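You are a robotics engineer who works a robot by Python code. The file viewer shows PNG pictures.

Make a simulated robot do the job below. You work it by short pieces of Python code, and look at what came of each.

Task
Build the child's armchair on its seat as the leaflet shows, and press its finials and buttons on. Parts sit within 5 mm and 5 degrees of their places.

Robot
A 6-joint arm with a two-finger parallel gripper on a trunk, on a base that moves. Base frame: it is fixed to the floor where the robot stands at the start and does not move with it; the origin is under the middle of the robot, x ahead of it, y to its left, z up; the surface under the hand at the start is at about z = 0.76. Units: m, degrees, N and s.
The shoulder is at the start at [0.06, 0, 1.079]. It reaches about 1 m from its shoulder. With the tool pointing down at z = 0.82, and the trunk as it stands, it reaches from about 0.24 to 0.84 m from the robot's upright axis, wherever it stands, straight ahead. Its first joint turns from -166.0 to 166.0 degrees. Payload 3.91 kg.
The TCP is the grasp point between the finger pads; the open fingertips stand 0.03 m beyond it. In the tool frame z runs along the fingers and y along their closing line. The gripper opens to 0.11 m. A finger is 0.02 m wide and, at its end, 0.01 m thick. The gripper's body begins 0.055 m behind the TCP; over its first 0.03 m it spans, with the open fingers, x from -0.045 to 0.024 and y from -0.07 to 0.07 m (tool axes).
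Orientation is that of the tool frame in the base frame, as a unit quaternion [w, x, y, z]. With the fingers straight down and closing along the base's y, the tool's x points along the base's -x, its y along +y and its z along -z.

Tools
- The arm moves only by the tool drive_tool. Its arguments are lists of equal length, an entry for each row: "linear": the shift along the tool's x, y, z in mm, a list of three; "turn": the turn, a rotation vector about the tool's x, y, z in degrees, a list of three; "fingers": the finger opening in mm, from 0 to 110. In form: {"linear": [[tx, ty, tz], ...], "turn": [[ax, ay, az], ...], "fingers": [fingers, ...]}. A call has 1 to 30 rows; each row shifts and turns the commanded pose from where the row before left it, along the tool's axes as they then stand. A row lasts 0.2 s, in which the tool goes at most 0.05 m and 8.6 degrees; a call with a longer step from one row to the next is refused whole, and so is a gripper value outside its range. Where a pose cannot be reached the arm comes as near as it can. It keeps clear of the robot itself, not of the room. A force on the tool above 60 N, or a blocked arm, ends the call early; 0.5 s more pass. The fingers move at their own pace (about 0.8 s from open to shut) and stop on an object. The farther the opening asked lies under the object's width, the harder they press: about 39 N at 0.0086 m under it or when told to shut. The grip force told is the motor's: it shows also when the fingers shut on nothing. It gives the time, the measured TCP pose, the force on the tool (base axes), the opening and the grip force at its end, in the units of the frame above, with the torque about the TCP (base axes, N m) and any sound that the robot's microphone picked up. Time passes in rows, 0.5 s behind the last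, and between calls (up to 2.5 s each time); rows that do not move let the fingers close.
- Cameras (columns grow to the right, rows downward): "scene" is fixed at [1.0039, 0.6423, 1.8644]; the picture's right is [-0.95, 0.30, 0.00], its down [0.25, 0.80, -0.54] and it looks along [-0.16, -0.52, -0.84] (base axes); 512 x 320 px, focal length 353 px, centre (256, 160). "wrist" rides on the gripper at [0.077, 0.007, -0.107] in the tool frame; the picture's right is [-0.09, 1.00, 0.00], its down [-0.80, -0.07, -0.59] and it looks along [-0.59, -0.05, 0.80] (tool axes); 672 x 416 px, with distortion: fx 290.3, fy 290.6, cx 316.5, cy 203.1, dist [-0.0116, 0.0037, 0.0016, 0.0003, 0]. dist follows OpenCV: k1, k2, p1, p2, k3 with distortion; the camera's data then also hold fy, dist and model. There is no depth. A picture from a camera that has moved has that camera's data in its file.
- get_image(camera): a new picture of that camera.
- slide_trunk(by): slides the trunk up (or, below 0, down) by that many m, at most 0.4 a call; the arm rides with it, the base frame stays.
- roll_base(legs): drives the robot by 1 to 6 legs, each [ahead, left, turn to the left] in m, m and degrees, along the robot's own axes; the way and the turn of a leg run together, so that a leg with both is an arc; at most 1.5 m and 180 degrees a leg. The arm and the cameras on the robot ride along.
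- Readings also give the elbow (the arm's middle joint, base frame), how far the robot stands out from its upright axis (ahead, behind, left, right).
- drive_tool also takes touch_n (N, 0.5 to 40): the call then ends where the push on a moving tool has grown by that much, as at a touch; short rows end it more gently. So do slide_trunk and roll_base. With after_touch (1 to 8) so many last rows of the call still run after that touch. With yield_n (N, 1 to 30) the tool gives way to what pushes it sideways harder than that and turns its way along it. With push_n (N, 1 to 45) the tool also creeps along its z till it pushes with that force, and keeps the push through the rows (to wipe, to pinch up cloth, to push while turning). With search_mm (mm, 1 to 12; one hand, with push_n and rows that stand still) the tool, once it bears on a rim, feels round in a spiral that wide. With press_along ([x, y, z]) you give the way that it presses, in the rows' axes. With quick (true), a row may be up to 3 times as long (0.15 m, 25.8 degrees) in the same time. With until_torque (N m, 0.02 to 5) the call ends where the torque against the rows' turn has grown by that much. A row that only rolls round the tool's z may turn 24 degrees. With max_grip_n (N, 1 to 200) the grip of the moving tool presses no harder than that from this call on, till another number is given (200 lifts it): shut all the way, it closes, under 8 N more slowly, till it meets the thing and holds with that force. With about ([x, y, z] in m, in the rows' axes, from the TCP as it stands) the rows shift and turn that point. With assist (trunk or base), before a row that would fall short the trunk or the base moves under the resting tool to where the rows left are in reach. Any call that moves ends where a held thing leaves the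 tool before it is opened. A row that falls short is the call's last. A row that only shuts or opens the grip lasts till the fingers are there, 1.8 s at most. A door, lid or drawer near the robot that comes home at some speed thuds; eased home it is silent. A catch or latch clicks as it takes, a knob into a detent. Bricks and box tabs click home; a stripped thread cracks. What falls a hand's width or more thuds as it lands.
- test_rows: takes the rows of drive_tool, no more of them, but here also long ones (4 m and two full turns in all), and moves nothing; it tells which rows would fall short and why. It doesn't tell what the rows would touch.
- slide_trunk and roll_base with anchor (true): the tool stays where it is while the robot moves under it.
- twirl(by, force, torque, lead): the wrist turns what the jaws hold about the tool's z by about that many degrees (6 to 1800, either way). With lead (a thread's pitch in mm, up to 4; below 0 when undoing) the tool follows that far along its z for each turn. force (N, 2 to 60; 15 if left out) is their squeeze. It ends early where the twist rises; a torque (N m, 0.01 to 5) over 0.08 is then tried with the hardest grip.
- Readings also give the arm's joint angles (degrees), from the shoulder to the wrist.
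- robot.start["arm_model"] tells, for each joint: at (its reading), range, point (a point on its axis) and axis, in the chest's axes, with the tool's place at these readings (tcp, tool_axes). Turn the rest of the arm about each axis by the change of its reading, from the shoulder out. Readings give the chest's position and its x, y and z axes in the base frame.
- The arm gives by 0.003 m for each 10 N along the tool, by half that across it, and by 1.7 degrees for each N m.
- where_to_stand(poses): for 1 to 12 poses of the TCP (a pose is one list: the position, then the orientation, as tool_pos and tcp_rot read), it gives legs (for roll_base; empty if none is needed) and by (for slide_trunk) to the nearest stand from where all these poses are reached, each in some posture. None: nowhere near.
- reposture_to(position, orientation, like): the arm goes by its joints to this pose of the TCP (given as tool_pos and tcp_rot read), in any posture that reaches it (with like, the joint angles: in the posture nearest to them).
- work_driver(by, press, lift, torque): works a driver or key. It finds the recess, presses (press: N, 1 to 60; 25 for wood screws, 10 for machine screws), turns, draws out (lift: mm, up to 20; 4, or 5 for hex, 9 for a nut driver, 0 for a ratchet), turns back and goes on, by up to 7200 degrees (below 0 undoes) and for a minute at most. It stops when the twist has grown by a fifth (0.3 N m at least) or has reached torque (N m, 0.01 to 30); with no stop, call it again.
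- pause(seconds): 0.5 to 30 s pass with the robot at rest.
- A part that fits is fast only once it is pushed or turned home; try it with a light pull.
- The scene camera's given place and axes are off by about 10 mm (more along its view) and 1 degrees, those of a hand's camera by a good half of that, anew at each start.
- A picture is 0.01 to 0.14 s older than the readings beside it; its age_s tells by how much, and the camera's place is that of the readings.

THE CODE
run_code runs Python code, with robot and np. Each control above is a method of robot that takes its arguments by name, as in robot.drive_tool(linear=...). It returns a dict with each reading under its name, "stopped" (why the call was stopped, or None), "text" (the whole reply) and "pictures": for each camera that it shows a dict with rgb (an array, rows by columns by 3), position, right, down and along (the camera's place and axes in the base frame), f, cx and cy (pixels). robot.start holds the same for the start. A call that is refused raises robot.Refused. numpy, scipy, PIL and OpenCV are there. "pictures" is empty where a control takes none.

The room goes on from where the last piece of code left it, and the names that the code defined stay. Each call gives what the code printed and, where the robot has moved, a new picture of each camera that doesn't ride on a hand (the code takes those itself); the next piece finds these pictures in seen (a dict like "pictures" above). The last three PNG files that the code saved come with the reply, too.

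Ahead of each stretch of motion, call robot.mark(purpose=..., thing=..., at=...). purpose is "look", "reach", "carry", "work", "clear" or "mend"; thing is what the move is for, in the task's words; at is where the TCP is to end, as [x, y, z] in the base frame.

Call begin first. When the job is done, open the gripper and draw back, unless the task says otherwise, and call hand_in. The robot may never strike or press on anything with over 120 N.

Request:
begin()

```text
The code runs in /workdir/runs/start0.
clock: 0.0
tool_pos: [0.4313, 0.254, 1.186]
tcp_rot: [-0.001, 0.0, 1.0, 0.0]
ft_force: [0.4, -0.8, 0.1]
wrist_torque: [-0.01, 0.0, 0.0]
width: 0.1097
finger_force: 0.1
joint angles: [-42.7, 19.6, 0.0, 80.3, 0.0, 80.2, 42.7]
elbow: [0.1291, 0.068, 1.4993]
trunk travel left (down, up): [-0.494, 0.046]
robot x, y, heading: [0.0023, 0.0003, 0.2]
stands out: [0.481, 0.28, 0.352, 0.28]
chest position: [0.001, 0.0004, 1.079]
chest axes: [[1.0, 0.0, -0.0005], [0.0, 1.0, -0.0008], [0.0005, 0.0008, 1.0]]
at 0 s; pictures: scene
```

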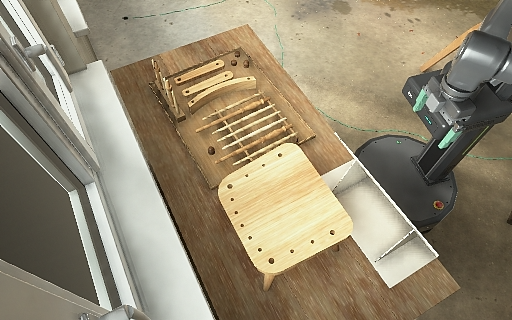

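```python
import numpy as np, cv2
from PIL import Image
print(robot.start.keys())
print(robot.start['text'])
print(robot.start['arm_model'])
r=robot.get_image(camera='wrist')
print(r.keys()); print(r['text'])
p=r['pictures']['wrist']
print({k:v for k,v in p.items() if k!='rgb'})
Image.fromarray(p['rgb']).resize((1344,832),Image.LANCZOS).save('w0.png')
s=robot.start['pictures']['scene']
print({k:v for k,v in s.items() if k!='rgb'})
Image.fromarray(s['rgb']).resize((1536,960),Image.LANCZOS).save('s0.png')
Image.fromarray(s['rgb'][30:210,130:330]).resize((1400,1260),Image.BICUBIC).save('s1.png')
```

```text
dict_keys(['stopped', 'text', 'clock', 'tool_pos', 'tcp_rot', 'ft_force', 'wrist_torque', 'width', 'finger_force', 'joint angles', 'elbow', 'trunk travel left (down, up)', 'robot x, y, heading', 'stands out', 'chest position', 'chest axes', 'pictures', 'arm_model'])
clock: 0.0
tool_pos: [0.4313, 0.254, 1.186]
tcp_rot: [-0.001, 0.0, 1.0, 0.0]
ft_force: [0.4, -0.8, 0.1]
wrist_torque: [-0.01, 0.0, 0.0]
width: 0.1097
finger_force: 0.1
joint angles: [-42.7, 19.6, 0.0, 80.3, 0.0, 80.2, 42.7]
elbow: [0.1291, 0.068, 1.4993]
trunk travel left (down, up): [-0.494, 0.046]
robot x, y, heading: [0.0023, 0.0003, 0.2]
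stands out: [0.481, 0.28, 0.352, 0.28]
chest position: [0.001, 0.0004, 1.079]
chest axes: [[1.0, 0.0, -0.0005], [0.0, 1.0, -0.0008], [0.0005, 0.0008, 1.0]]
{'at': [-42.66, 19.58, 0.0, 80.26, 0.0, 80.17, 42.66], 'range': [[-164.0, 164.0], [-84.0, 118.0], [0.0, 0.0], [2.0, 152.0], [-164.0, 164.0], [-115.0, 115.0], [-172.0, 172.0]], 'point': [[0.0596, -0.0007, -0.1799], [0.0595, -0.0009, 0.0001], [0.0912, 0.0283, 0.1217], [0.1306, 0.0645, 0.4221], [0.2078, 0.1357, 0.3533], [0.4293, 0.2513, 0.3117], [0.4293, 0.2514, 0.2417]], 'axis': [[0.0005, 0.0008, -1.0], [-0.6777, 0.7354, 0.0003], [0.0, 0.0, 0.0], [-0.6777, 0.7354, 0.0003], [0.7246, 0.6678, -0.1699], [-0.6777, 0.7354, 0.0002], [0.0005, 0.0007, -1.0]], 'slides': [False, False, False, False, False, False, False], 'tcp': [0.4294, 0.2515, 0.1067], 'tool_axes': [[-1.0, 0.0, -0.0005], [0.0, 1.0, 0.0007], [0.0005, 0.0007, -1.0]]}
dict_keys(['stopped', 'text', 'taken', 'pictures'])
taken
{'position': array([0.3518, 0.2606, 1.2912]), 'right': array([ 8.770e-02,  9.961e-01, -8.000e-04]), 'down': array([ 0.8015, -0.0701,  0.594 ]), 'along': array([ 0.5916, -0.0528, -0.8046]), 'f': 290.3, 'cx': 316.5, 'cy': 203.1, 'fy': 290.6, 'dist': array([-0.0116,  0.0037,  0.0016,  0.0003,  0.    ]), 'model': 'radial', 'age_s': 0.043}
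{'position': array([1.0039, 0.6423, 1.8644]), 'right': array([-0.9548,  0.2973,  0.    ]), 'down': array([ 0.2493,  0.8006, -0.5448]), 'along': array([-0.162 , -0.5202, -0.8385]), 'f': 352.7, 'cx': 256.0, 'cy': 160.0, 'age_s': 0.047}
at 0 s; pictures: w0.png, s0.png, s1.png
```

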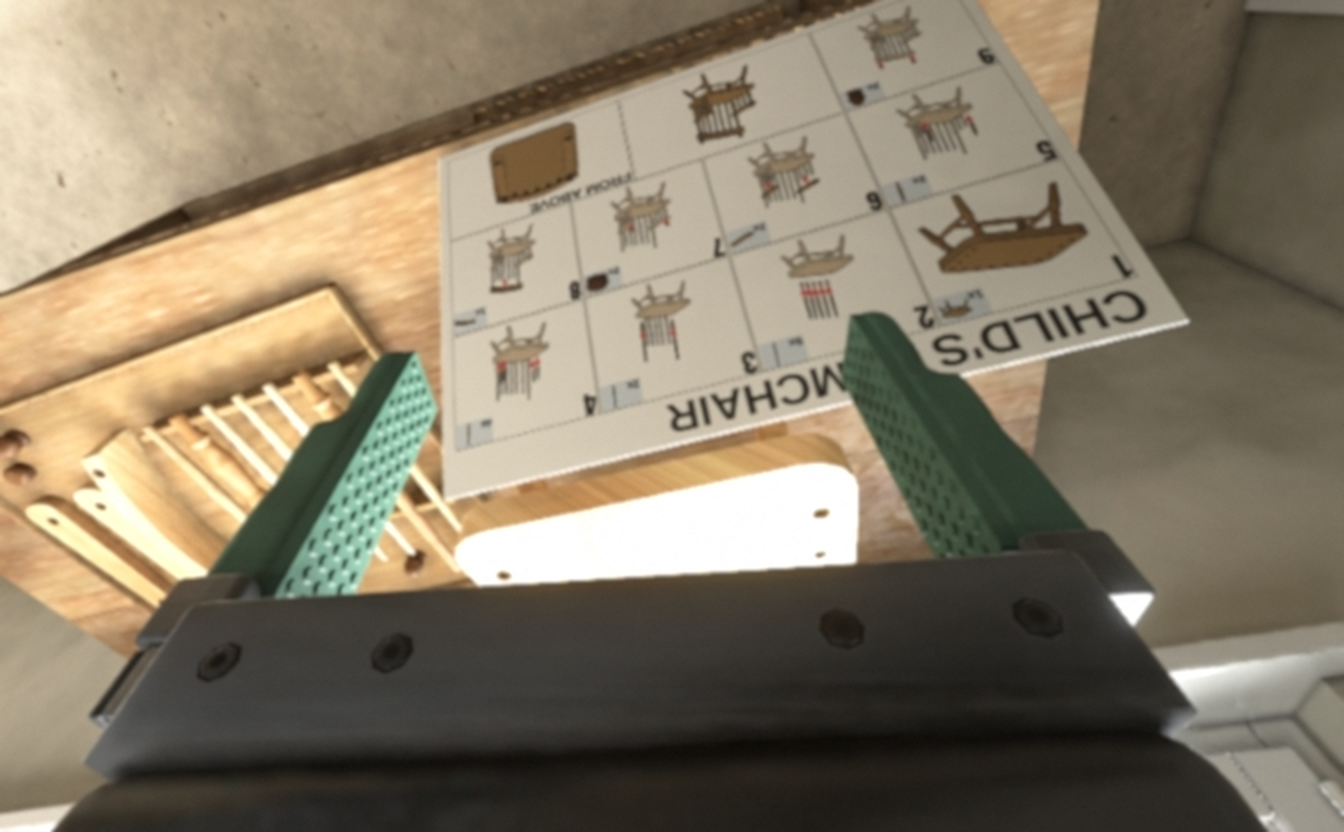

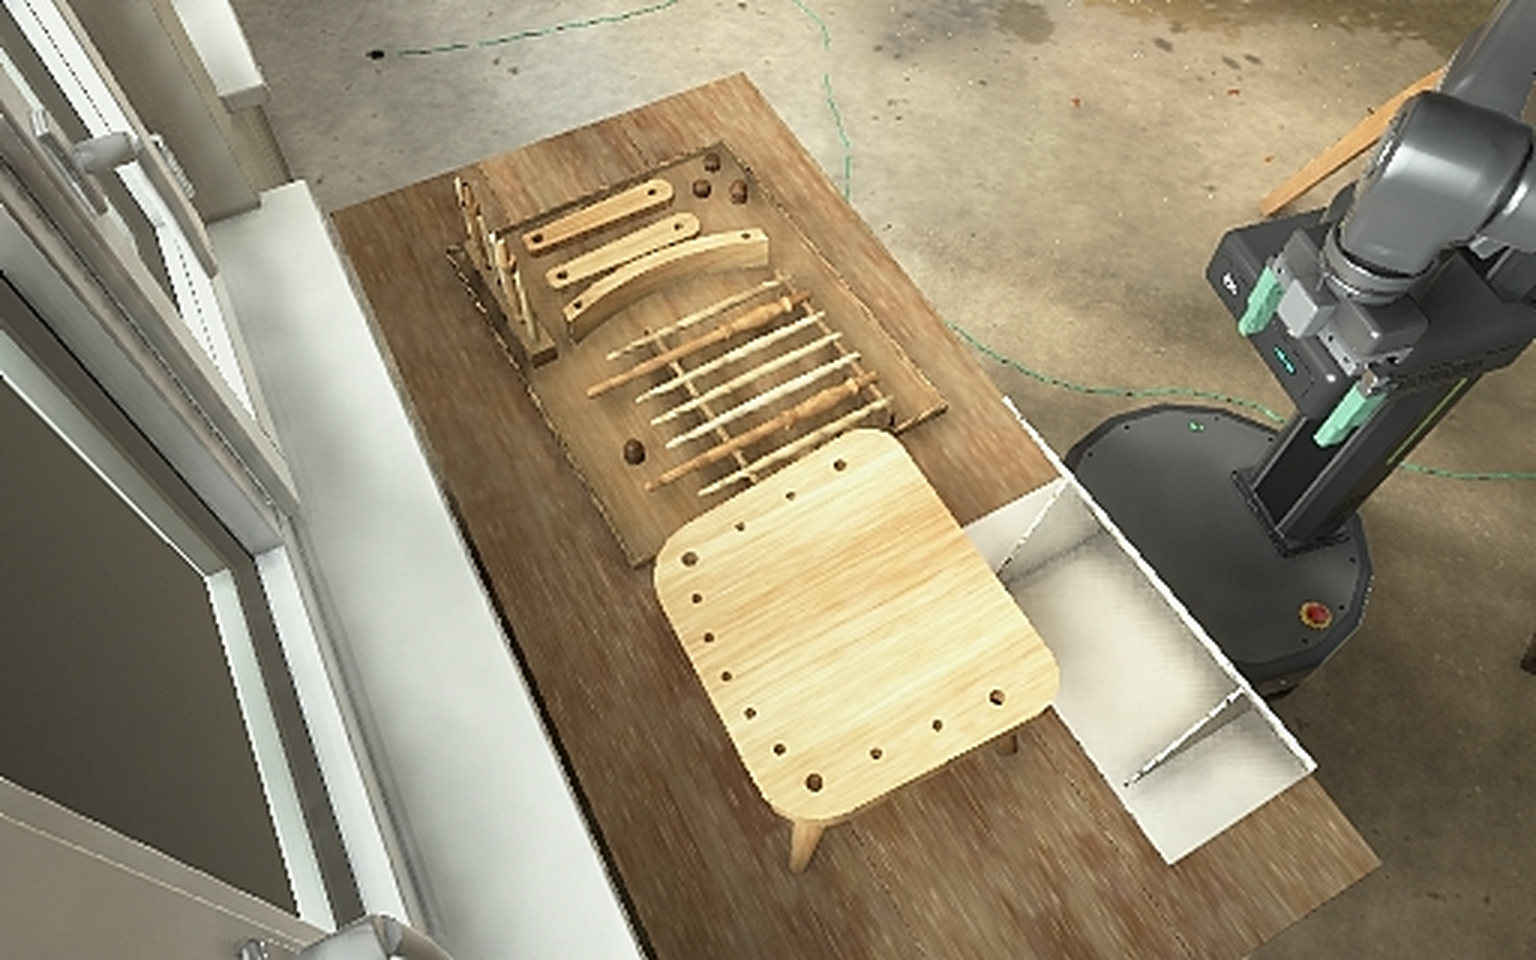

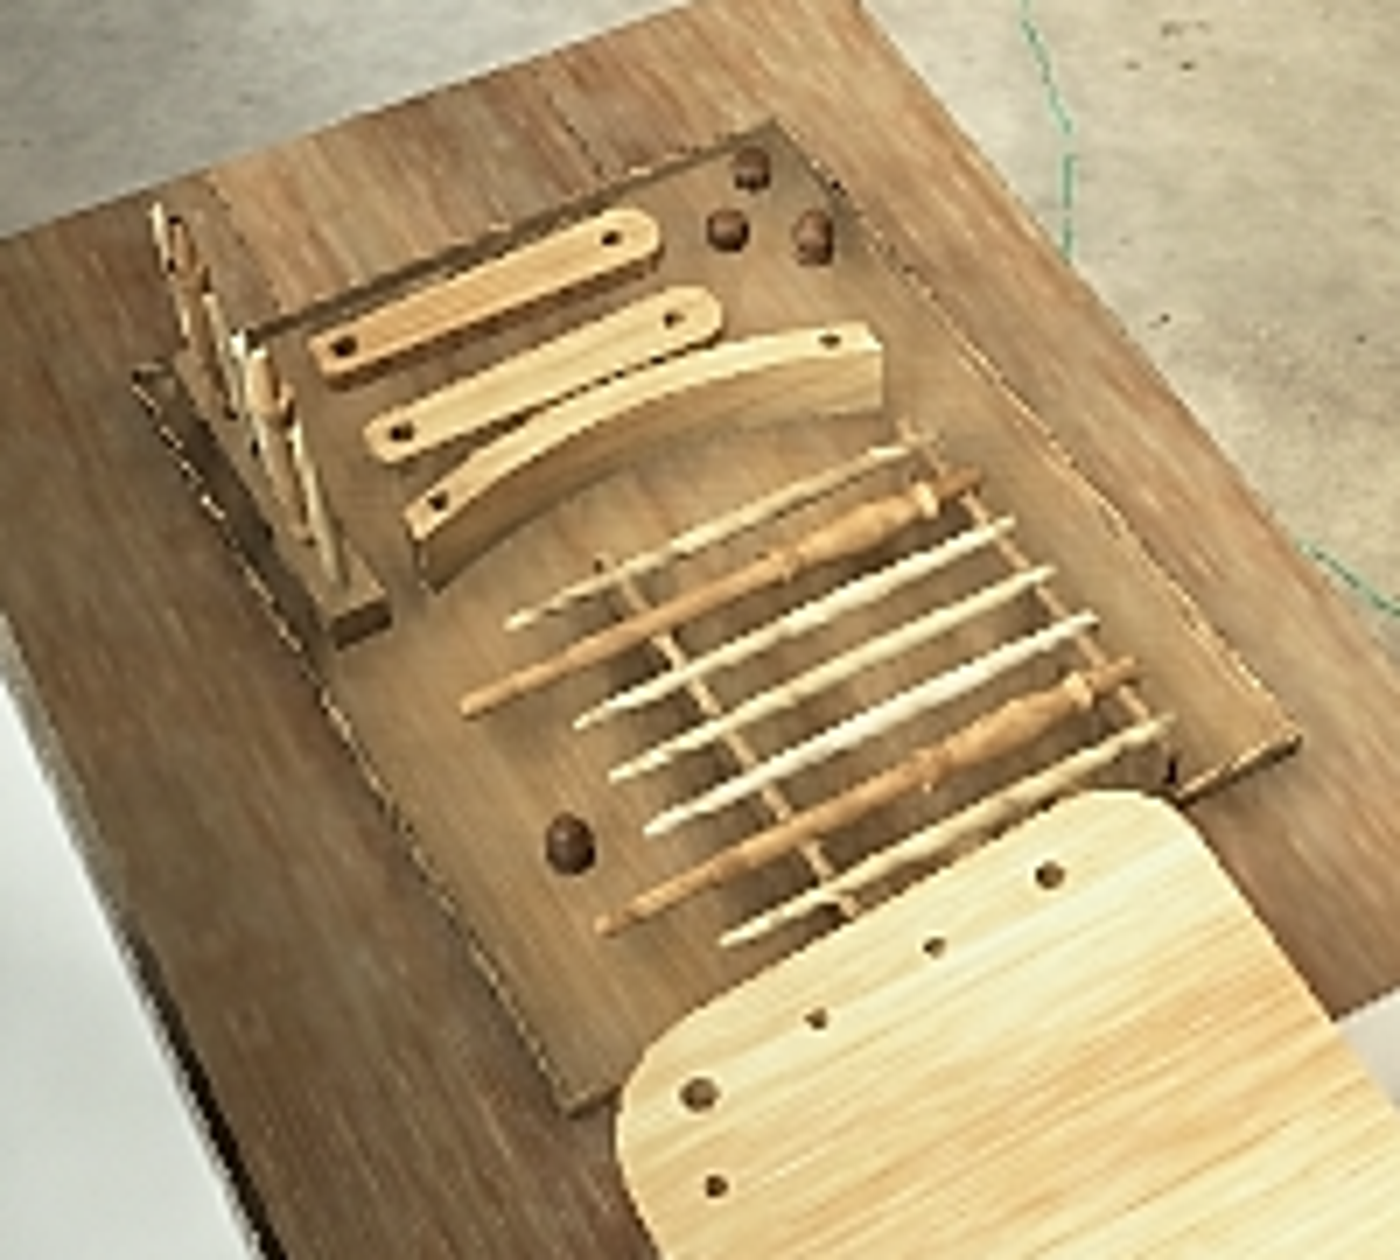

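```python
def grab(cam,n=6):
    ims=[];
    for i in range(n):
        p=robot.get_image(camera=cam)['pictures'][cam]; ims.append(p['rgb'].astype(np.float32))
    p=dict(p); p['rgb']=np.mean(ims,0); return p
W0=grab('wrist',12); S0=grab('scene',12)
def u8(a): return np.clip(a,0,255).astype(np.uint8)
src=np.float32([[1188,322],[447,498],[440,157],[962,-25]])/2
dst=np.float32([[0,0],[1800,0],[1800,1300],[0,1300]])
H=cv2.getPerspectiveTransform(src,dst)
L=cv2.warpPerspective(W0['rgb'],H,(1800,1300),flags=cv2.INTER_CUBIC)
Image.fromarray(u8(L)).save('leaf.png')
Image.fromarray(u8(cv2.resize(S0['rgb'][30:300,130:370],None,fx=5,fy=5,interpolation=cv2.INTER_CUBIC))).save('s1.png')
```

```text
at 0 s; pictures: leaf.png, s1.png
```

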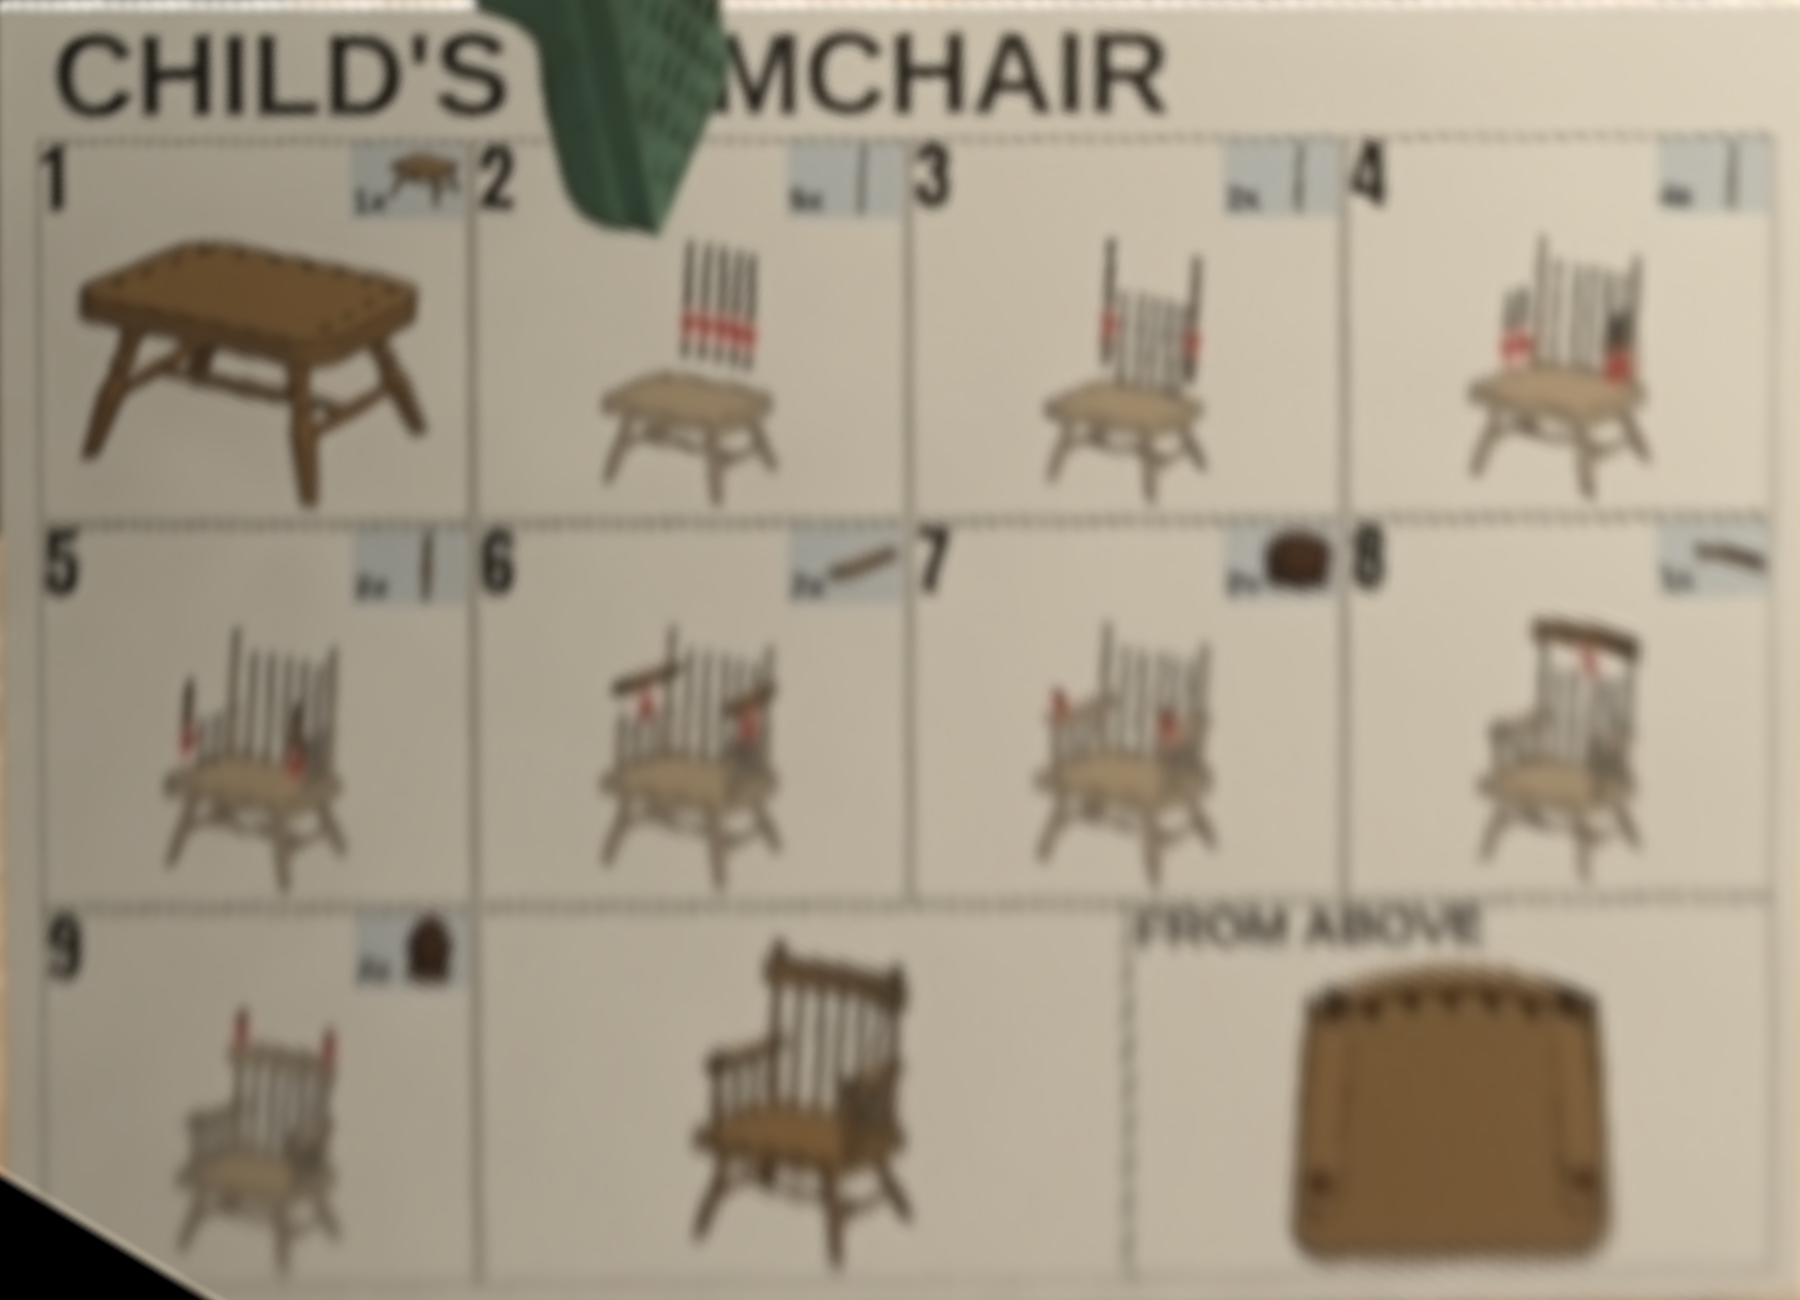

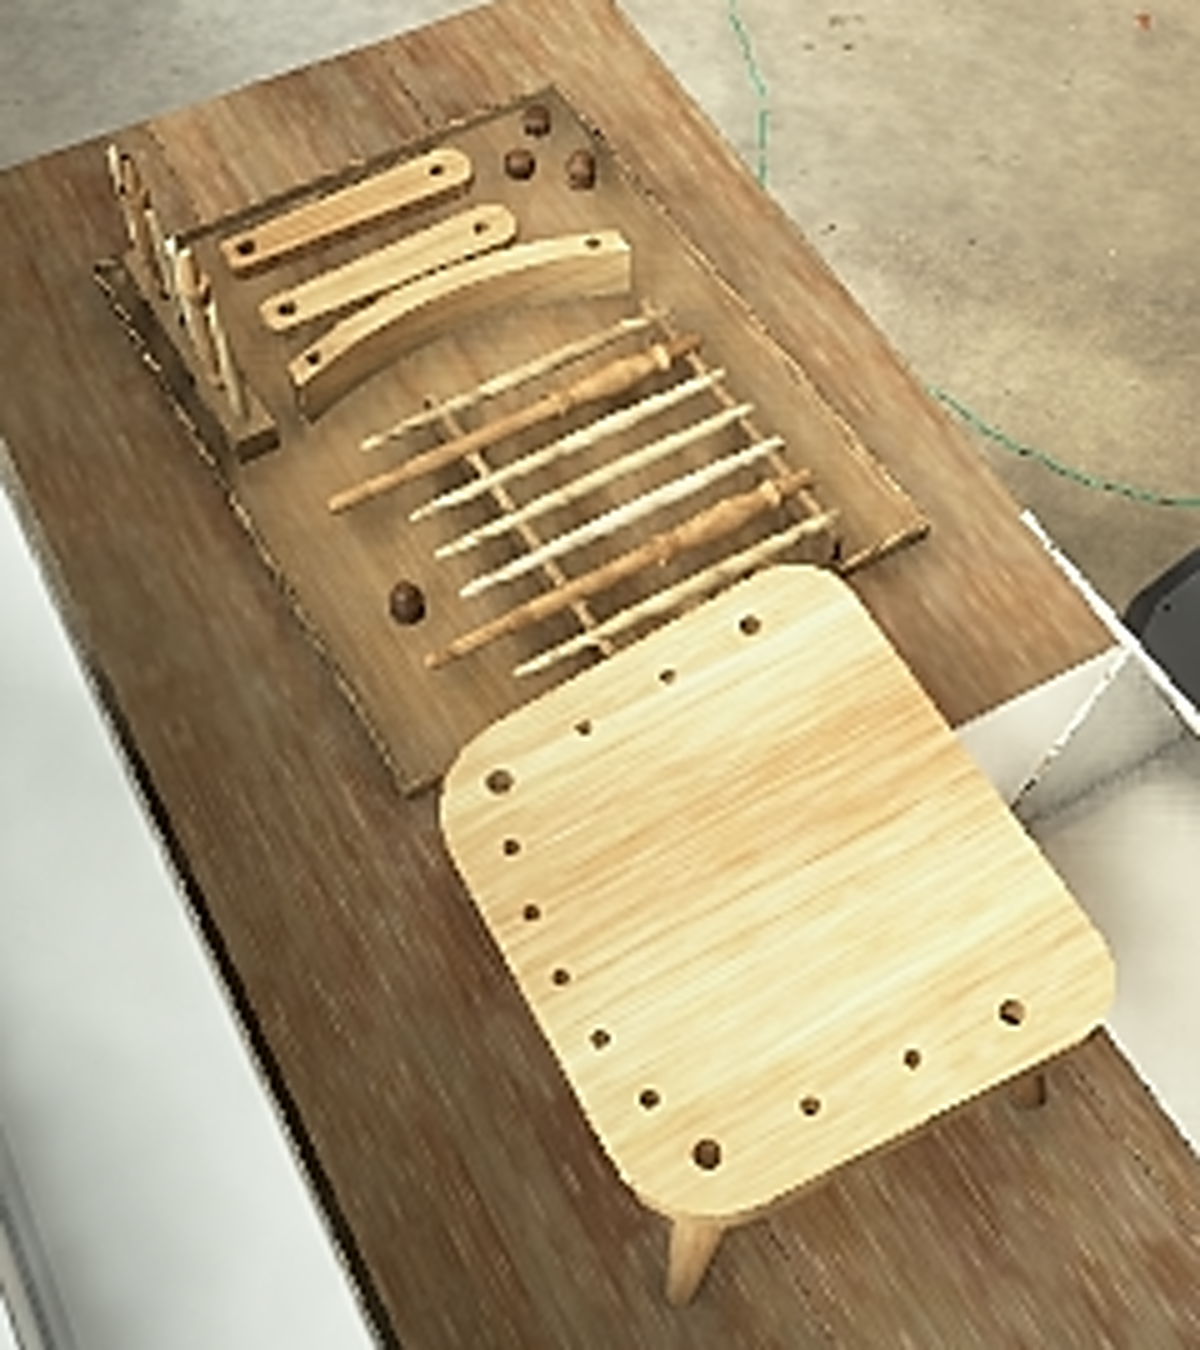

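```python
from scipy.spatial.transform import Rotation as Rot
np.set_printoptions(precision=4,suppress=True,linewidth=160)
def camR(p): return np.array([p['right'],p['down'],p['along']]).T
def ray(p,uv):
    uv=np.array(uv,float)
    if 'dist' in p:
        K=np.array([[p['f'],0,p['cx']],[0,p['fy'],p['cy']],[0,0,1]])
        x=cv2.undistortPoints(uv.reshape(1,1,2),K,np.array(p['dist'])).ravel()
    else: x=(uv-[p['cx'],p['cy']])/p['f']
    d=camR(p)@np.array([x[0],x[1],1]); return np.array(p['position']),d/np.linalg.norm(d)
def proj(p,X):
    X=np.atleast_2d(X); c=(X-p['position'])@camR(p); x=c[:,0]/c[:,2]; y=c[:,1]/c[:,2]
    if 'dist' in p:
        k1,k2,p1,p2,k3=p['dist']; r2=x*x+y*y; g=1+k1*r2+k2*r2*r2
        x,y=x*g+2*p1*x*y+p2*(r2+2*x*x), y*g+p1*(r2+2*y*y)+2*p2*x*y
    return np.c_[p['f']*x+p['cx'],p.get('fy',p['f'])*y+p['cy']]
def onz(p,uv,z):
    o,d=ray(p,uv); return o+d*(z-o[2])/d[2]
def tri(obs):
    A=np.zeros((3,3));b=np.zeros(3); rs=[ray(p,uv) for p,uv in obs]
    for o,d in rs:
        M=np.eye(3)-np.outer(d,d);A+=M;b+=M@o
    X=np.linalg.solve(A,b); return X,[round(float(np.linalg.norm(np.cross(X-o,d))),4) for o,d in rs]
def s5(x,y): return ((x+.5)/5-.5+130,(y+.5)/5-.5+30)
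def w2(x,y): return ((x+.5)/2-.5,(y+.5)/2-.5)
print('stump L',tri([(S0,s5(1012,1011)),(W0,w2(821,513))]))
print('sp L',tri([(S0,s5(912,1057)),(W0,w2(819,554))]))
print('stump R',tri([(S0,s5(749,624)),(W0,w2(503,575))]))
print('finial',tri([(S0,s5(407,602)),(W0,w2(414,563))]))
print('finial2',tri([(S0,s5(581,168)),(W0,w2(12,442))]))
print('button',tri([(S0,s5(519,164)),(W0,w2(20,474))]))
print('arm1 hole',tri([(S0,s5(437,170)),(W0,w2(53,521))]))
print('arm2 hole',tri([(S0,s5(479,228)),(W0,w2(101,506))]))
print('crest hole',tri([(S0,s5(594,243)),(W0,w2(99,474))]))
print('tray corner',tri([(S0,s5(928,527)),(W0,w2(332,285))]))
print('leaf corner',tri([(S0,(1313/3,768/3)),(W0,w2(1188,322))]))
print('leaf corner2',tri([(S0,(1004/3,398/3)),(W0,w2(447,498))]))
for n,uv in dict(a=(743,73),b=(330,212),c=(1381,862),d=(655,958)).items(): print(n,onz(S0,np.array(uv)/3,0.76))
```

```text
stump L (array([0.7044, 0.3726, 0.9738]), [0.0057, 0.0057])
sp L (array([0.7631, 0.3786, 0.9669]), [0.0058, 0.0058])
stump R (array([0.7589, 0.103 , 0.9759]), [0.0086, 0.0086])
finial (array([ 0.9434, -0.0916,  0.8051]), [0.0112, 0.0112])
finial2 (array([ 0.7001, -0.4833,  0.8063]), [0.0167, 0.0167])
button (array([ 0.7483, -0.51  ,  0.8035]), [0.0148, 0.0148])
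arm1 hole (array([ 0.8196, -0.5131,  0.8123]), [0.0153, 0.0153])
arm2 hole (array([ 0.8016, -0.438 ,  0.8101]), [0.0142, 0.0142])
crest hole (array([ 0.7237, -0.3604,  0.8436]), [0.0132, 0.0132])
tray corner (array([ 0.5536, -0.046 ,  0.8007]), [0.0106, 0.0106])
leaf corner (array([0.5111, 0.5187, 1.0374]), [0.0021, 0.0021])
leaf corner2 (array([0.5979, 0.1176, 1.0415]), [0.0071, 0.0071])
a [ 0.5907 -0.8242  0.76  ]
b [ 1.2721 -0.6915  0.76  ]
c [0.337  0.5794 0.76  ]
d [1.0574 0.4486 0.76  ]
at 0 s; pictures: none, as the robot has not moved
```

```python
# undistorted, metric rectification of the leaflet
K=np.array([[W0['f'],0,W0['cx']],[0,W0['fy'],W0['cy']],[0,0,1]]);D=np.array(W0['dist'])
g=W0['rgb']
bl=cv2.GaussianBlur(g,(0,0),0.9)
est=g.copy()+1
for i in range(25):
    est=est*cv2.GaussianBlur((g+1)/cv2.GaussianBlur(est,(0,0),0.85),(0,0),0.85)
L=cv2.warpPerspective(est,H,(1800,1300),flags=cv2.INTER_LANCZOS4)
Image.fromarray(u8(L[130:910,470:1780]*1.25)).save('leaf.png')
Image.fromarray(u8(cv2.resize(L[900:1300,470:1780],None,fx=1.4,fy=1.4)*1.3)).save('leaf2.png')
Image.fromarray(u8(cv2.resize(est[120:310,0:260],None,fx=6,fy=6,interpolation=cv2.INTER_CUBIC))).save('w1.png')
AM=robot.start['arm_model']
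JI=[0,1,3,4,5,6]
def fk(q,chest=np.array([0,0,1.079]),hd=0.,allp=False):
    R=np.eye(3);t=np.zeros(3);pts=[]
    for k,j in enumerate(JI):
        a=np.array(AM['axis'][j]);a/=np.linalg.norm(a);p=np.array(AM['point'][j])
        pts.append(R@p+t)
        Rj=Rot.from_rotvec(a*np.radians(q[k]-AM['at'][j])).as_matrix()
        t=R@(p-Rj@p)+t;R=R@Rj
    Rb=Rot.from_euler('z',hd,degrees=True).as_matrix()
    P=Rb@(R@np.array(AM['tcp'])+t)+chest; RR=Rb@R@np.array(AM['tool_axes']).T
    if allp: return P,RR,[Rb@x+chest for x in pts]
    return P,RR
from scipy.optimize import least_squares
LO=np.array([AM['range'][j][0] for j in JI]);HI=np.array([AM['range'][j][1] for j in JI])
def ik(P,R,q0,chest=np.array([0,0,1.079]),hd=0.):
    def f(q):
        p,r=fk(q,chest,hd); return np.r_[(p-P)*1000,Rot.from_matrix(r@R.T).as_rotvec()*300]
    s=least_squares(f,np.clip(q0,LO+1e-3,HI-1e-3),bounds=(LO,HI),max_nfev=60)
    return s.x,np.linalg.norm(s.fun)
q0=np.array([AM['at'][j] for j in JI]);print(fk(q0))
```

```text
(array([0.4294, 0.2515, 1.1857]), array([[-1.    ,  0.    ,  0.0005],
       [ 0.    ,  1.    ,  0.0007],
       [-0.0005,  0.0007, -1.    ]]))
at 0 s; pictures: leaf.png, leaf2.png, w1.png
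```

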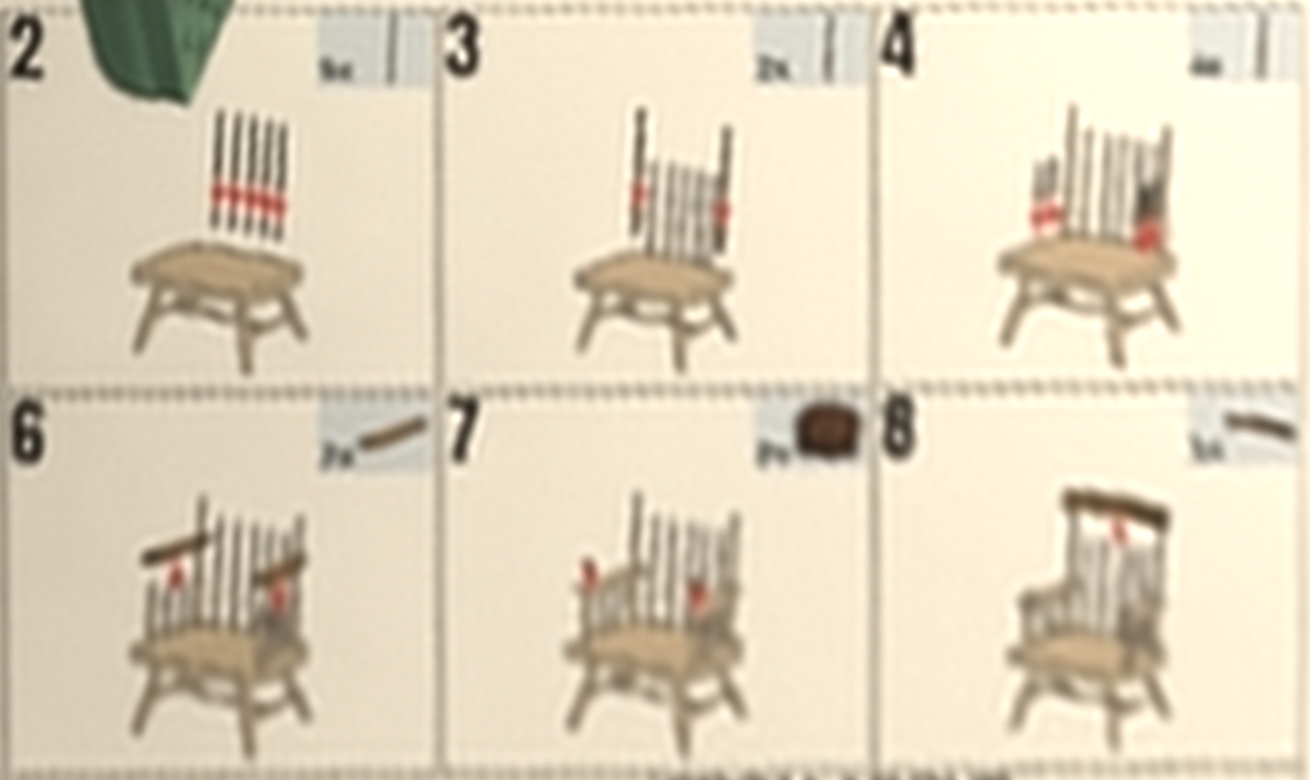

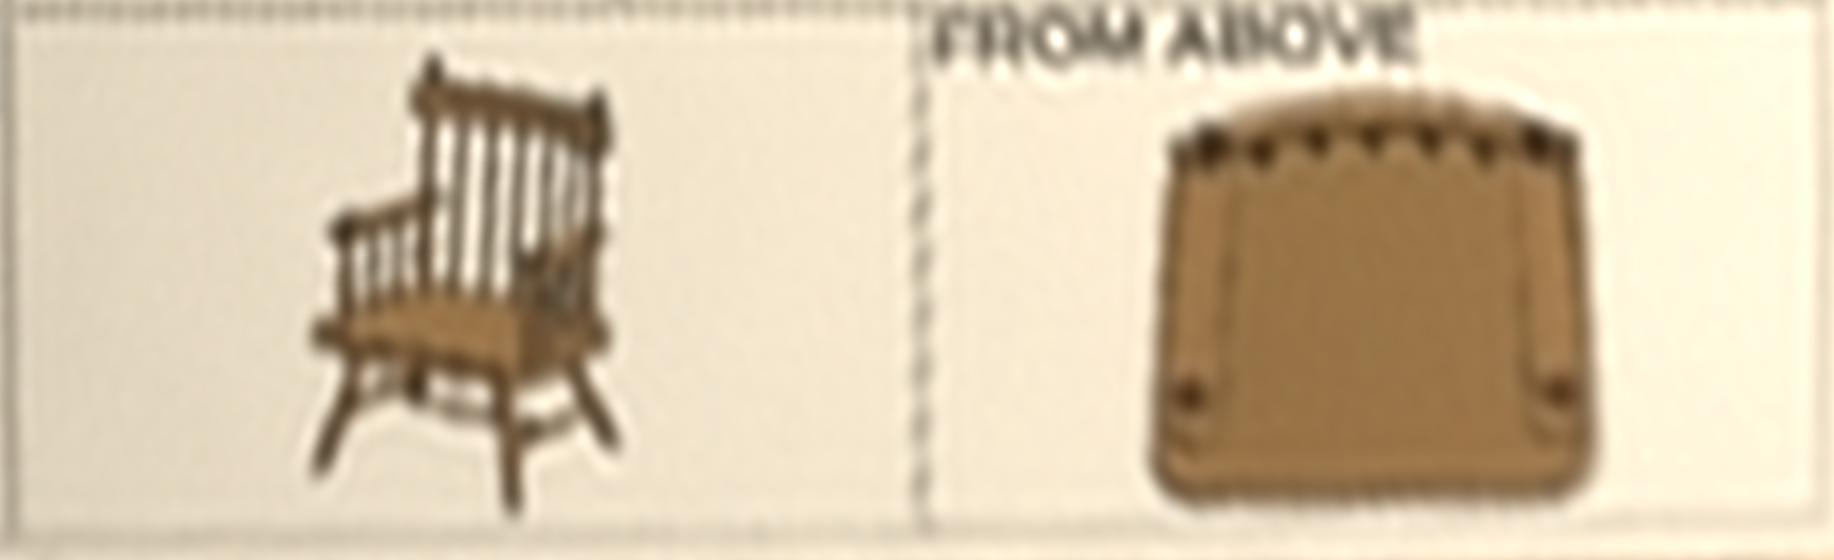

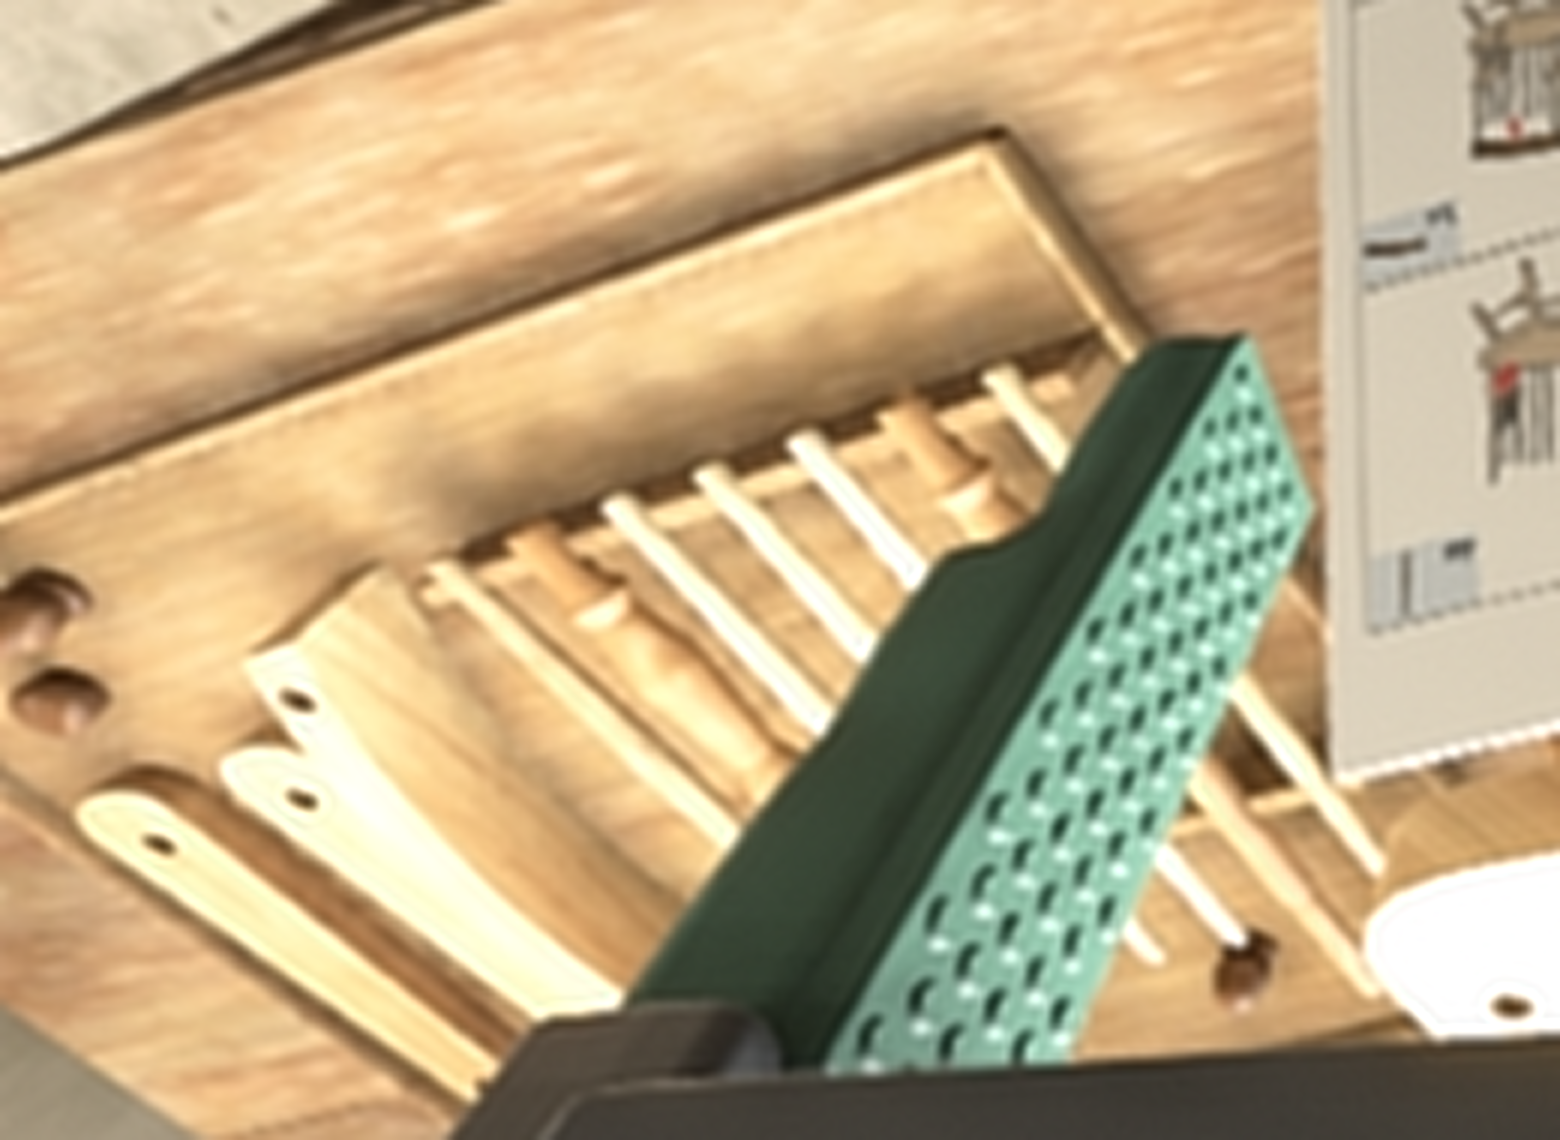

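```python
a=onz(W0,w2(0,296),0.76); b=onz(W0,w2(440,143),0.76); c=onz(W0,w2(850,12),0.76)
print(a,b,c, np.degrees(np.arctan2(c[1]-a[1],c[0]-a[0]))-90)
e1=onz(W0,w2(1098,5),0.76); e2=onz(W0,w2(1035,470),0.76); print('left end',e1,e2,np.degrees(np.arctan2(*(e2-e1)[[1,0]])))
TH=11.0
RT=Rot.from_euler('z',TH,degrees=True).as_matrix()
def T2B(p): return RT@np.array(p,float)
def B2T(p): return RT.T@np.array(p,float)
for x in (a,b,c,e1,e2): print(B2T(x))
holes_s={'stR':(749,624),'aR1':(668,676),'aR2':(584,727),'pR':(498,781),'b1':(511,847),'b2':(531,912),'b3':(560,976),'b4':(600,1038),'b5':(649,1098),'pL':(707,1154),'aL2':(811,1105),'aL1':(912,1057),'stL':(1012,1011)}
for k,v in holes_s.items(): print(k,B2T(onz(S0,s5(*v),0.96)))
sp_s=[((365,445),(660,316)),((333,507),(697,343)),((412,517),(722,375)),((438,554),(750,408)),((462,593),(782,442)),((428,663),(813,477)),((517,673),(835,518))]
for t,b in sp_s: print('lying',B2T(onz(S0,s5(*t),0.82)),B2T(onz(S0,s5(*b),0.82)))
for n,v in dict(seatR=(610,648),seatF=(950,730),seatB=(540,1010),seatL=(900,1130)).items(): print(n,B2T(onz(S0,s5(*v),0.96)))
print(Rot.from_quat([0,1,0,-0.001]).as_matrix())
```

```text
[ 0.5478 -0.3967  0.76  ] [0.4488 0.0855 0.76  ] [0.3848 0.4225 0.76  ] 11.252273315595616
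left end [0.3959 0.6091 0.76  ] [0.8822 0.7132 0.76  ] 12.087499498906771
[ 0.462  -0.4939  0.76  ]
[ 0.4568 -0.0017  0.76  ]
[0.4583 0.3413 0.76  ]
[0.5048 0.5223 0.76  ]
[1.002  0.5318 0.76  ]
stR [ 0.756  -0.0624  0.96  ]
aR1 [ 0.8184 -0.0529  0.96  ]
aR2 [ 0.8798 -0.0452  0.96  ]
pR [ 0.9409 -0.0365  0.96  ]
b1 [0.9531 0.0056 0.96  ]
b2 [0.9611 0.0472 0.96  ]
b3 [0.9641 0.0888 0.96  ]
b4 [0.9614 0.1304 0.96  ]
b5 [0.954  0.1717 0.96  ]
pL [0.9418 0.2119 0.96  ]
aL2 [0.881  0.2153 0.96  ]
aL1 [0.8201 0.2185 0.96  ]
stL [0.7583 0.2224 0.96  ]
lying [ 0.8766 -0.4216  0.82  ] [ 0.6133 -0.4323  0.82  ]
lying [ 0.9216 -0.3779  0.82  ] [ 0.6015 -0.3926  0.82  ]
lying [ 0.8736 -0.3415  0.82  ] [ 0.6008 -0.3538  0.82  ]
lying [ 0.8709 -0.3014  0.82  ] [ 0.5986 -0.314   0.82  ]
lying [ 0.8703 -0.2615  0.82  ] [ 0.5943 -0.273   0.82  ]
lying [ 0.917  -0.2185  0.82  ] [ 0.5913 -0.2325  0.82  ]
lying [ 0.8656 -0.1813  0.82  ] [ 0.5972 -0.1916  0.82  ]
seatR [ 0.8399 -0.0874  0.96  ]
seatF [0.6892 0.0598 0.96  ]
seatB [0.9826 0.1011 0.96  ]
seatL [0.8472 0.2486 0.96  ]
[[-1.     0.    -0.002]
 [ 0.     1.     0.   ]
 [ 0.002  0.    -1.   ]]
at 0 s; pictures: none, as the robot has not moved
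```

```python
def ori(yaw,tilt,far=True):
    a,t=np.radians([yaw,tilt]); z=np.array([np.sin(t)*np.cos(a),np.sin(t)*np.sin(a),-np.cos(t)])
    x=np.array([np.cos(t)*np.cos(a),np.cos(t)*np.sin(a),np.sin(t)])*(1 if far else -1)
    return np.c_[x,np.cross(z,x),z]
def rotv(ax,deg): return Rot.from_rotvec(np.array(ax,float)/np.linalg.norm(ax)*np.radians(deg)).as_matrix()
RK=rotv([0,1,0],6)   # rake
for vb in (0.03,0.08):
  ch=np.array([0.13,vb,1.079]); print('vb',vb)
  for v in (-0.43,-0.35,-0.186):
    for tl in (0,-10,-20):
      q,e=ik(np.array([0.69,v,0.83]),ori(2,tl),np.array([30,50,60,0,70,150]),ch); print(' pick',v,tl,q.round(0),round(e,1))
  for (u,v) in ((0.954,0.172),(0.964,0.089),(0.953,0.005),(0.942,0.212),(0.941,-0.037)):
    for al in (15,30):
      q,e=ik(np.array([u+.01,v,1.06]),RK@ori(al,90),np.array([0,40,60,130,40,40]),ch); print(' ins',v,al,q.round(0),round(e,1))
```

```text
vb 0.03
 pick -0.43 0 [ 37.  72.  49.  -0.  59. 141.] 0.0
 pick -0.43 -10 [ 35.  75.  42.  -6.  70. 145.] 0.0
 pick -0.43 -20 [ 34.  80.  34. -12.  82. 148.] 0.0
 pick -0.35 0 [ 31.  66.  62.  -0.  52. 147.] 0.0
 pick -0.35 -10 [ 30.  69.  56.  -6.  63. 152.] 0.0
 pick -0.35 -20 [ 28.  74.  49. -10.  75. 154.] 0.0
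 pick -0.186 0 [ 16.  59.  80.  -0.  41. 162.] 0.0
 pick -0.186 -10 [ 15.  62.  74.  -4.  53. 165.] 0.0
 pick -0.186 -20 [ 14.  66.  67.  -6.  66. 167.] 0.0
 ins 0.172 15 [ -3.  57.  69. 157.  32.  20.] 0.0
 ins 0.172 30 [ -0.  58.  62. 126.  38.  48.] 0.0
 ins 0.089 15 [  4.  57.  66. 143.  33.  32.] 0.0
 ins 0.089 30 [  7.  59.  59. 116.  42.  55.] 0.0
 ins 0.005 15 [ 12.  56.  66. 131.  37.  41.] 0.0
 ins 0.005 30 [ 14.  59.  59. 110.  48.  60.] 0.0
 ins 0.212 15 [ -7.  57.  71. 164.  33.  14.] 1.1
 ins 0.212 30 [ -4.  58.  64. 131.  36.  43.] 0.0
 ins -0.037 15 [ 16.  56.  67. 126.  39.  44.] 0.0
 ins -0.037 30 [ 18.  59.  59. 107.  51.  61.] 0.0
vb 0.08
 pick -0.43 0 [ 40.  76.  39.  -0.  65. 138.] 0.0
 pick -0.43 -10 [ 38.  80.  31.  -7.  77. 142.] 0.0
 pick -0.43 -20 [ 37.  86.  20. -12.  89. 143.] 0.0
 pick -0.35 0 [ 35.  69.  54.  -0.  56. 143.] 0.0
 pick -0.35 -10 [ 33.  73.  48.  -6.  67. 148.] 0.0
 pick -0.35 -20 [ 32.  77.  40. -11.  79. 150.] 0.0
 pick -0.186 0 [ 21.  61.  76.  -0.  43. 157.] 0.0
 pick -0.186 -10 [ 20.  64.  70.  -5.  56. 161.] 0.0
 pick -0.186 -20 [ 19.  68.  63.  -8.  68. 163.] 0.0
 ins 0.172 15 [  2.  57.  69. 149.  33.  27.] 0.0
 ins 0.172 30 [  4.  58.  62. 121.  41.  51.] 0.0
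 ins 0.089 15 [  9.  57.  65. 135.  35.  38.] 0.0
 ins 0.089 30 [ 11.  59.  58. 112.  45.  59.] 0.0
 ins 0.005 15 [ 16.  57.  64. 124.  38.  47.] 0.0
 ins 0.005 30 [ 18.  60.  56. 106.  50.  63.] 0.0
 ins 0.212 15 [ -2.  56.  71. 156.  34.  20.] 0.0
 ins 0.212 30 [  1.  57.  65. 126.  39.  47.] 0.0
 ins -0.037 15 [ 20.  57.  64. 120.  41.  50.] 0.0
 ins -0.037 30 [ 22.  60.  55. 103.  54.  65.] 0.0
at 0 s; pictures: none, as the robot has not moved
```

```python
def q2R(q): return Rot.from_quat([q[1],q[2],q[3],q[0]]).as_matrix()
def R2q(R): x,y,z,w=Rot.from_matrix(R).as_quat(); return [w,x,y,z]
class St: pass
st=St(); st.log=[]
def upd(r,show=True):
    st.r=r; st.P=B2T(r['tool_pos']); st.R=RT.T@q2R(r['tcp_rot']); st.w=r['width']*1000
    ja=r['joint angles']; st.q=np.array([ja[j] for j in JI],float)
    st.ch=B2T(r['chest position']); ax=np.array(r['chest axes']); st.hd=np.degrees(np.arctan2(ax[0][1],ax[0][0]))-TH
    st.F=B2T(r['ft_force']); st.T=B2T(r['wrist_torque']); st.log.append(r)
    if show: print('t',r['clock'],'stop',r['stopped'],'P',st.P,'z',st.R[:,2].round(3),'w',round(st.w,1),'grip',r['finger_force'],'F',st.F.round(1),'T',st.T.round(2),'q',st.q)
    extra=[l for l in r['text'].split('\n') if l.split(':')[0] not in ('clock','tool_pos','tcp_rot','ft_force','wrist_torque','width','finger_force','joint angles','elbow','trunk travel left (down, up)','robot x, y, heading','stands out','chest position','chest axes')]
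    if extra and show: print('   ',extra)
    return r
upd(robot.start)
def mark(p,t,at): robot.mark(purpose=p,thing=t,at=[round(float(x),4) for x in T2B(at)])
PICS={}
def toT(p):
    p=dict(p)
    for k in ('position','right','down','along'): p[k]=B2T(p[k])
    return p
def shot(name,n=4,scene=False):
    p=toT(grab('wrist',n)); p['P']=st.P.copy(); p['R']=st.R.copy(); p['q']=st.q.copy(); p['ch']=st.ch.copy(); p['hd']=st.hd; p['w']=st.w; PICS[name]=p
    if scene: PICS[name+'_s']=toT(grab('scene',n))
    return p
p=toT(W0); p.update(P=st.P.copy(),R=st.R.copy(),q=st.q.copy(),ch=st.ch.copy(),hd=st.hd,w=st.w); PICS['w0']=p; PICS['s0']=toT(S0)
def show(p,fn='v.png',box=None,k=2,pts=None,gam=1.0):
    im=p['rgb']; x0,y0=0,0
    if box is not None:
        x0,y0,x1,y1=[int(b) for b in box]; x0=max(x0,0);y0=max(y0,0); im=im[y0:y1,x0:x1]
    im=cv2.resize(im,None,fx=k,fy=k,interpolation=cv2.INTER_CUBIC)
    im=u8(255*(np.clip(im,0,255)/255)**gam).copy()
    if pts is not None:
        for x,y in pts:
            if abs(x)<5000 and abs(y)<5000: cv2.drawMarker(im,(int(round((x-x0+.5)*k-.5)),int(round((y-y0+.5)*k-.5))),(0,0,255),cv2.MARKER_CROSS,7,1)
    if fn: Image.fromarray(im).save(fn)
    return im
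mark('reach','back spindle',np.array([0.13+0.43,0.03+0.254,1.186]))
r=upd(robot.roll_base(legs=[[0.1245,0.0423,10.8]])); print(r['text'])
p=shot('w1'); show(p)
```

```text
t 0.0 stop None P [0.4718 0.167  1.186 ] z [-0.002  0.    -1.   ] w 109.7 grip 0.1 F [ 0.2 -0.9  0.1] T [-0.01  0.    0.  ] q [-42.7  19.6  80.3   0.   80.2  42.7]
t 1.6 stop None P [0.5598 0.2816 1.1838] z [-0.002 -0.002 -1.   ] w 109.7 grip 0.0 F [-1.  -0.1  0.6] T [-0.02  0.04  0.02] q [-42.7  19.6  80.2   0.   80.2  42.7]
clock: 1.6
tool_pos: [0.4958, 0.3832, 1.1838]
tcp_rot: [-0.001, -0.096, 0.995, -0.001]
ft_force: [-1.0, -0.3, 0.6]
wrist_torque: [-0.03, 0.03, 0.02]
width: 0.1097
finger_force: 0.0
joint angles: [-42.7, 19.6, 0.0, 80.2, 0.0, 80.2, 42.7]
elbow: [0.2383, 0.1439, 1.5028]
trunk travel left (down, up): [-0.494, 0.046]
robot x, y, heading: [0.1199, 0.0535, 10.8]
stands out: [0.482, 0.28, 0.353, 0.28]
chest position: [0.1214, 0.056, 1.0789]
chest axes: [[0.9821, 0.1883, -0.0007], [-0.1883, 0.9821, -0.0009], [0.0005, 0.001, 1.0]]
at 2 s; pictures: scene, v.png
```

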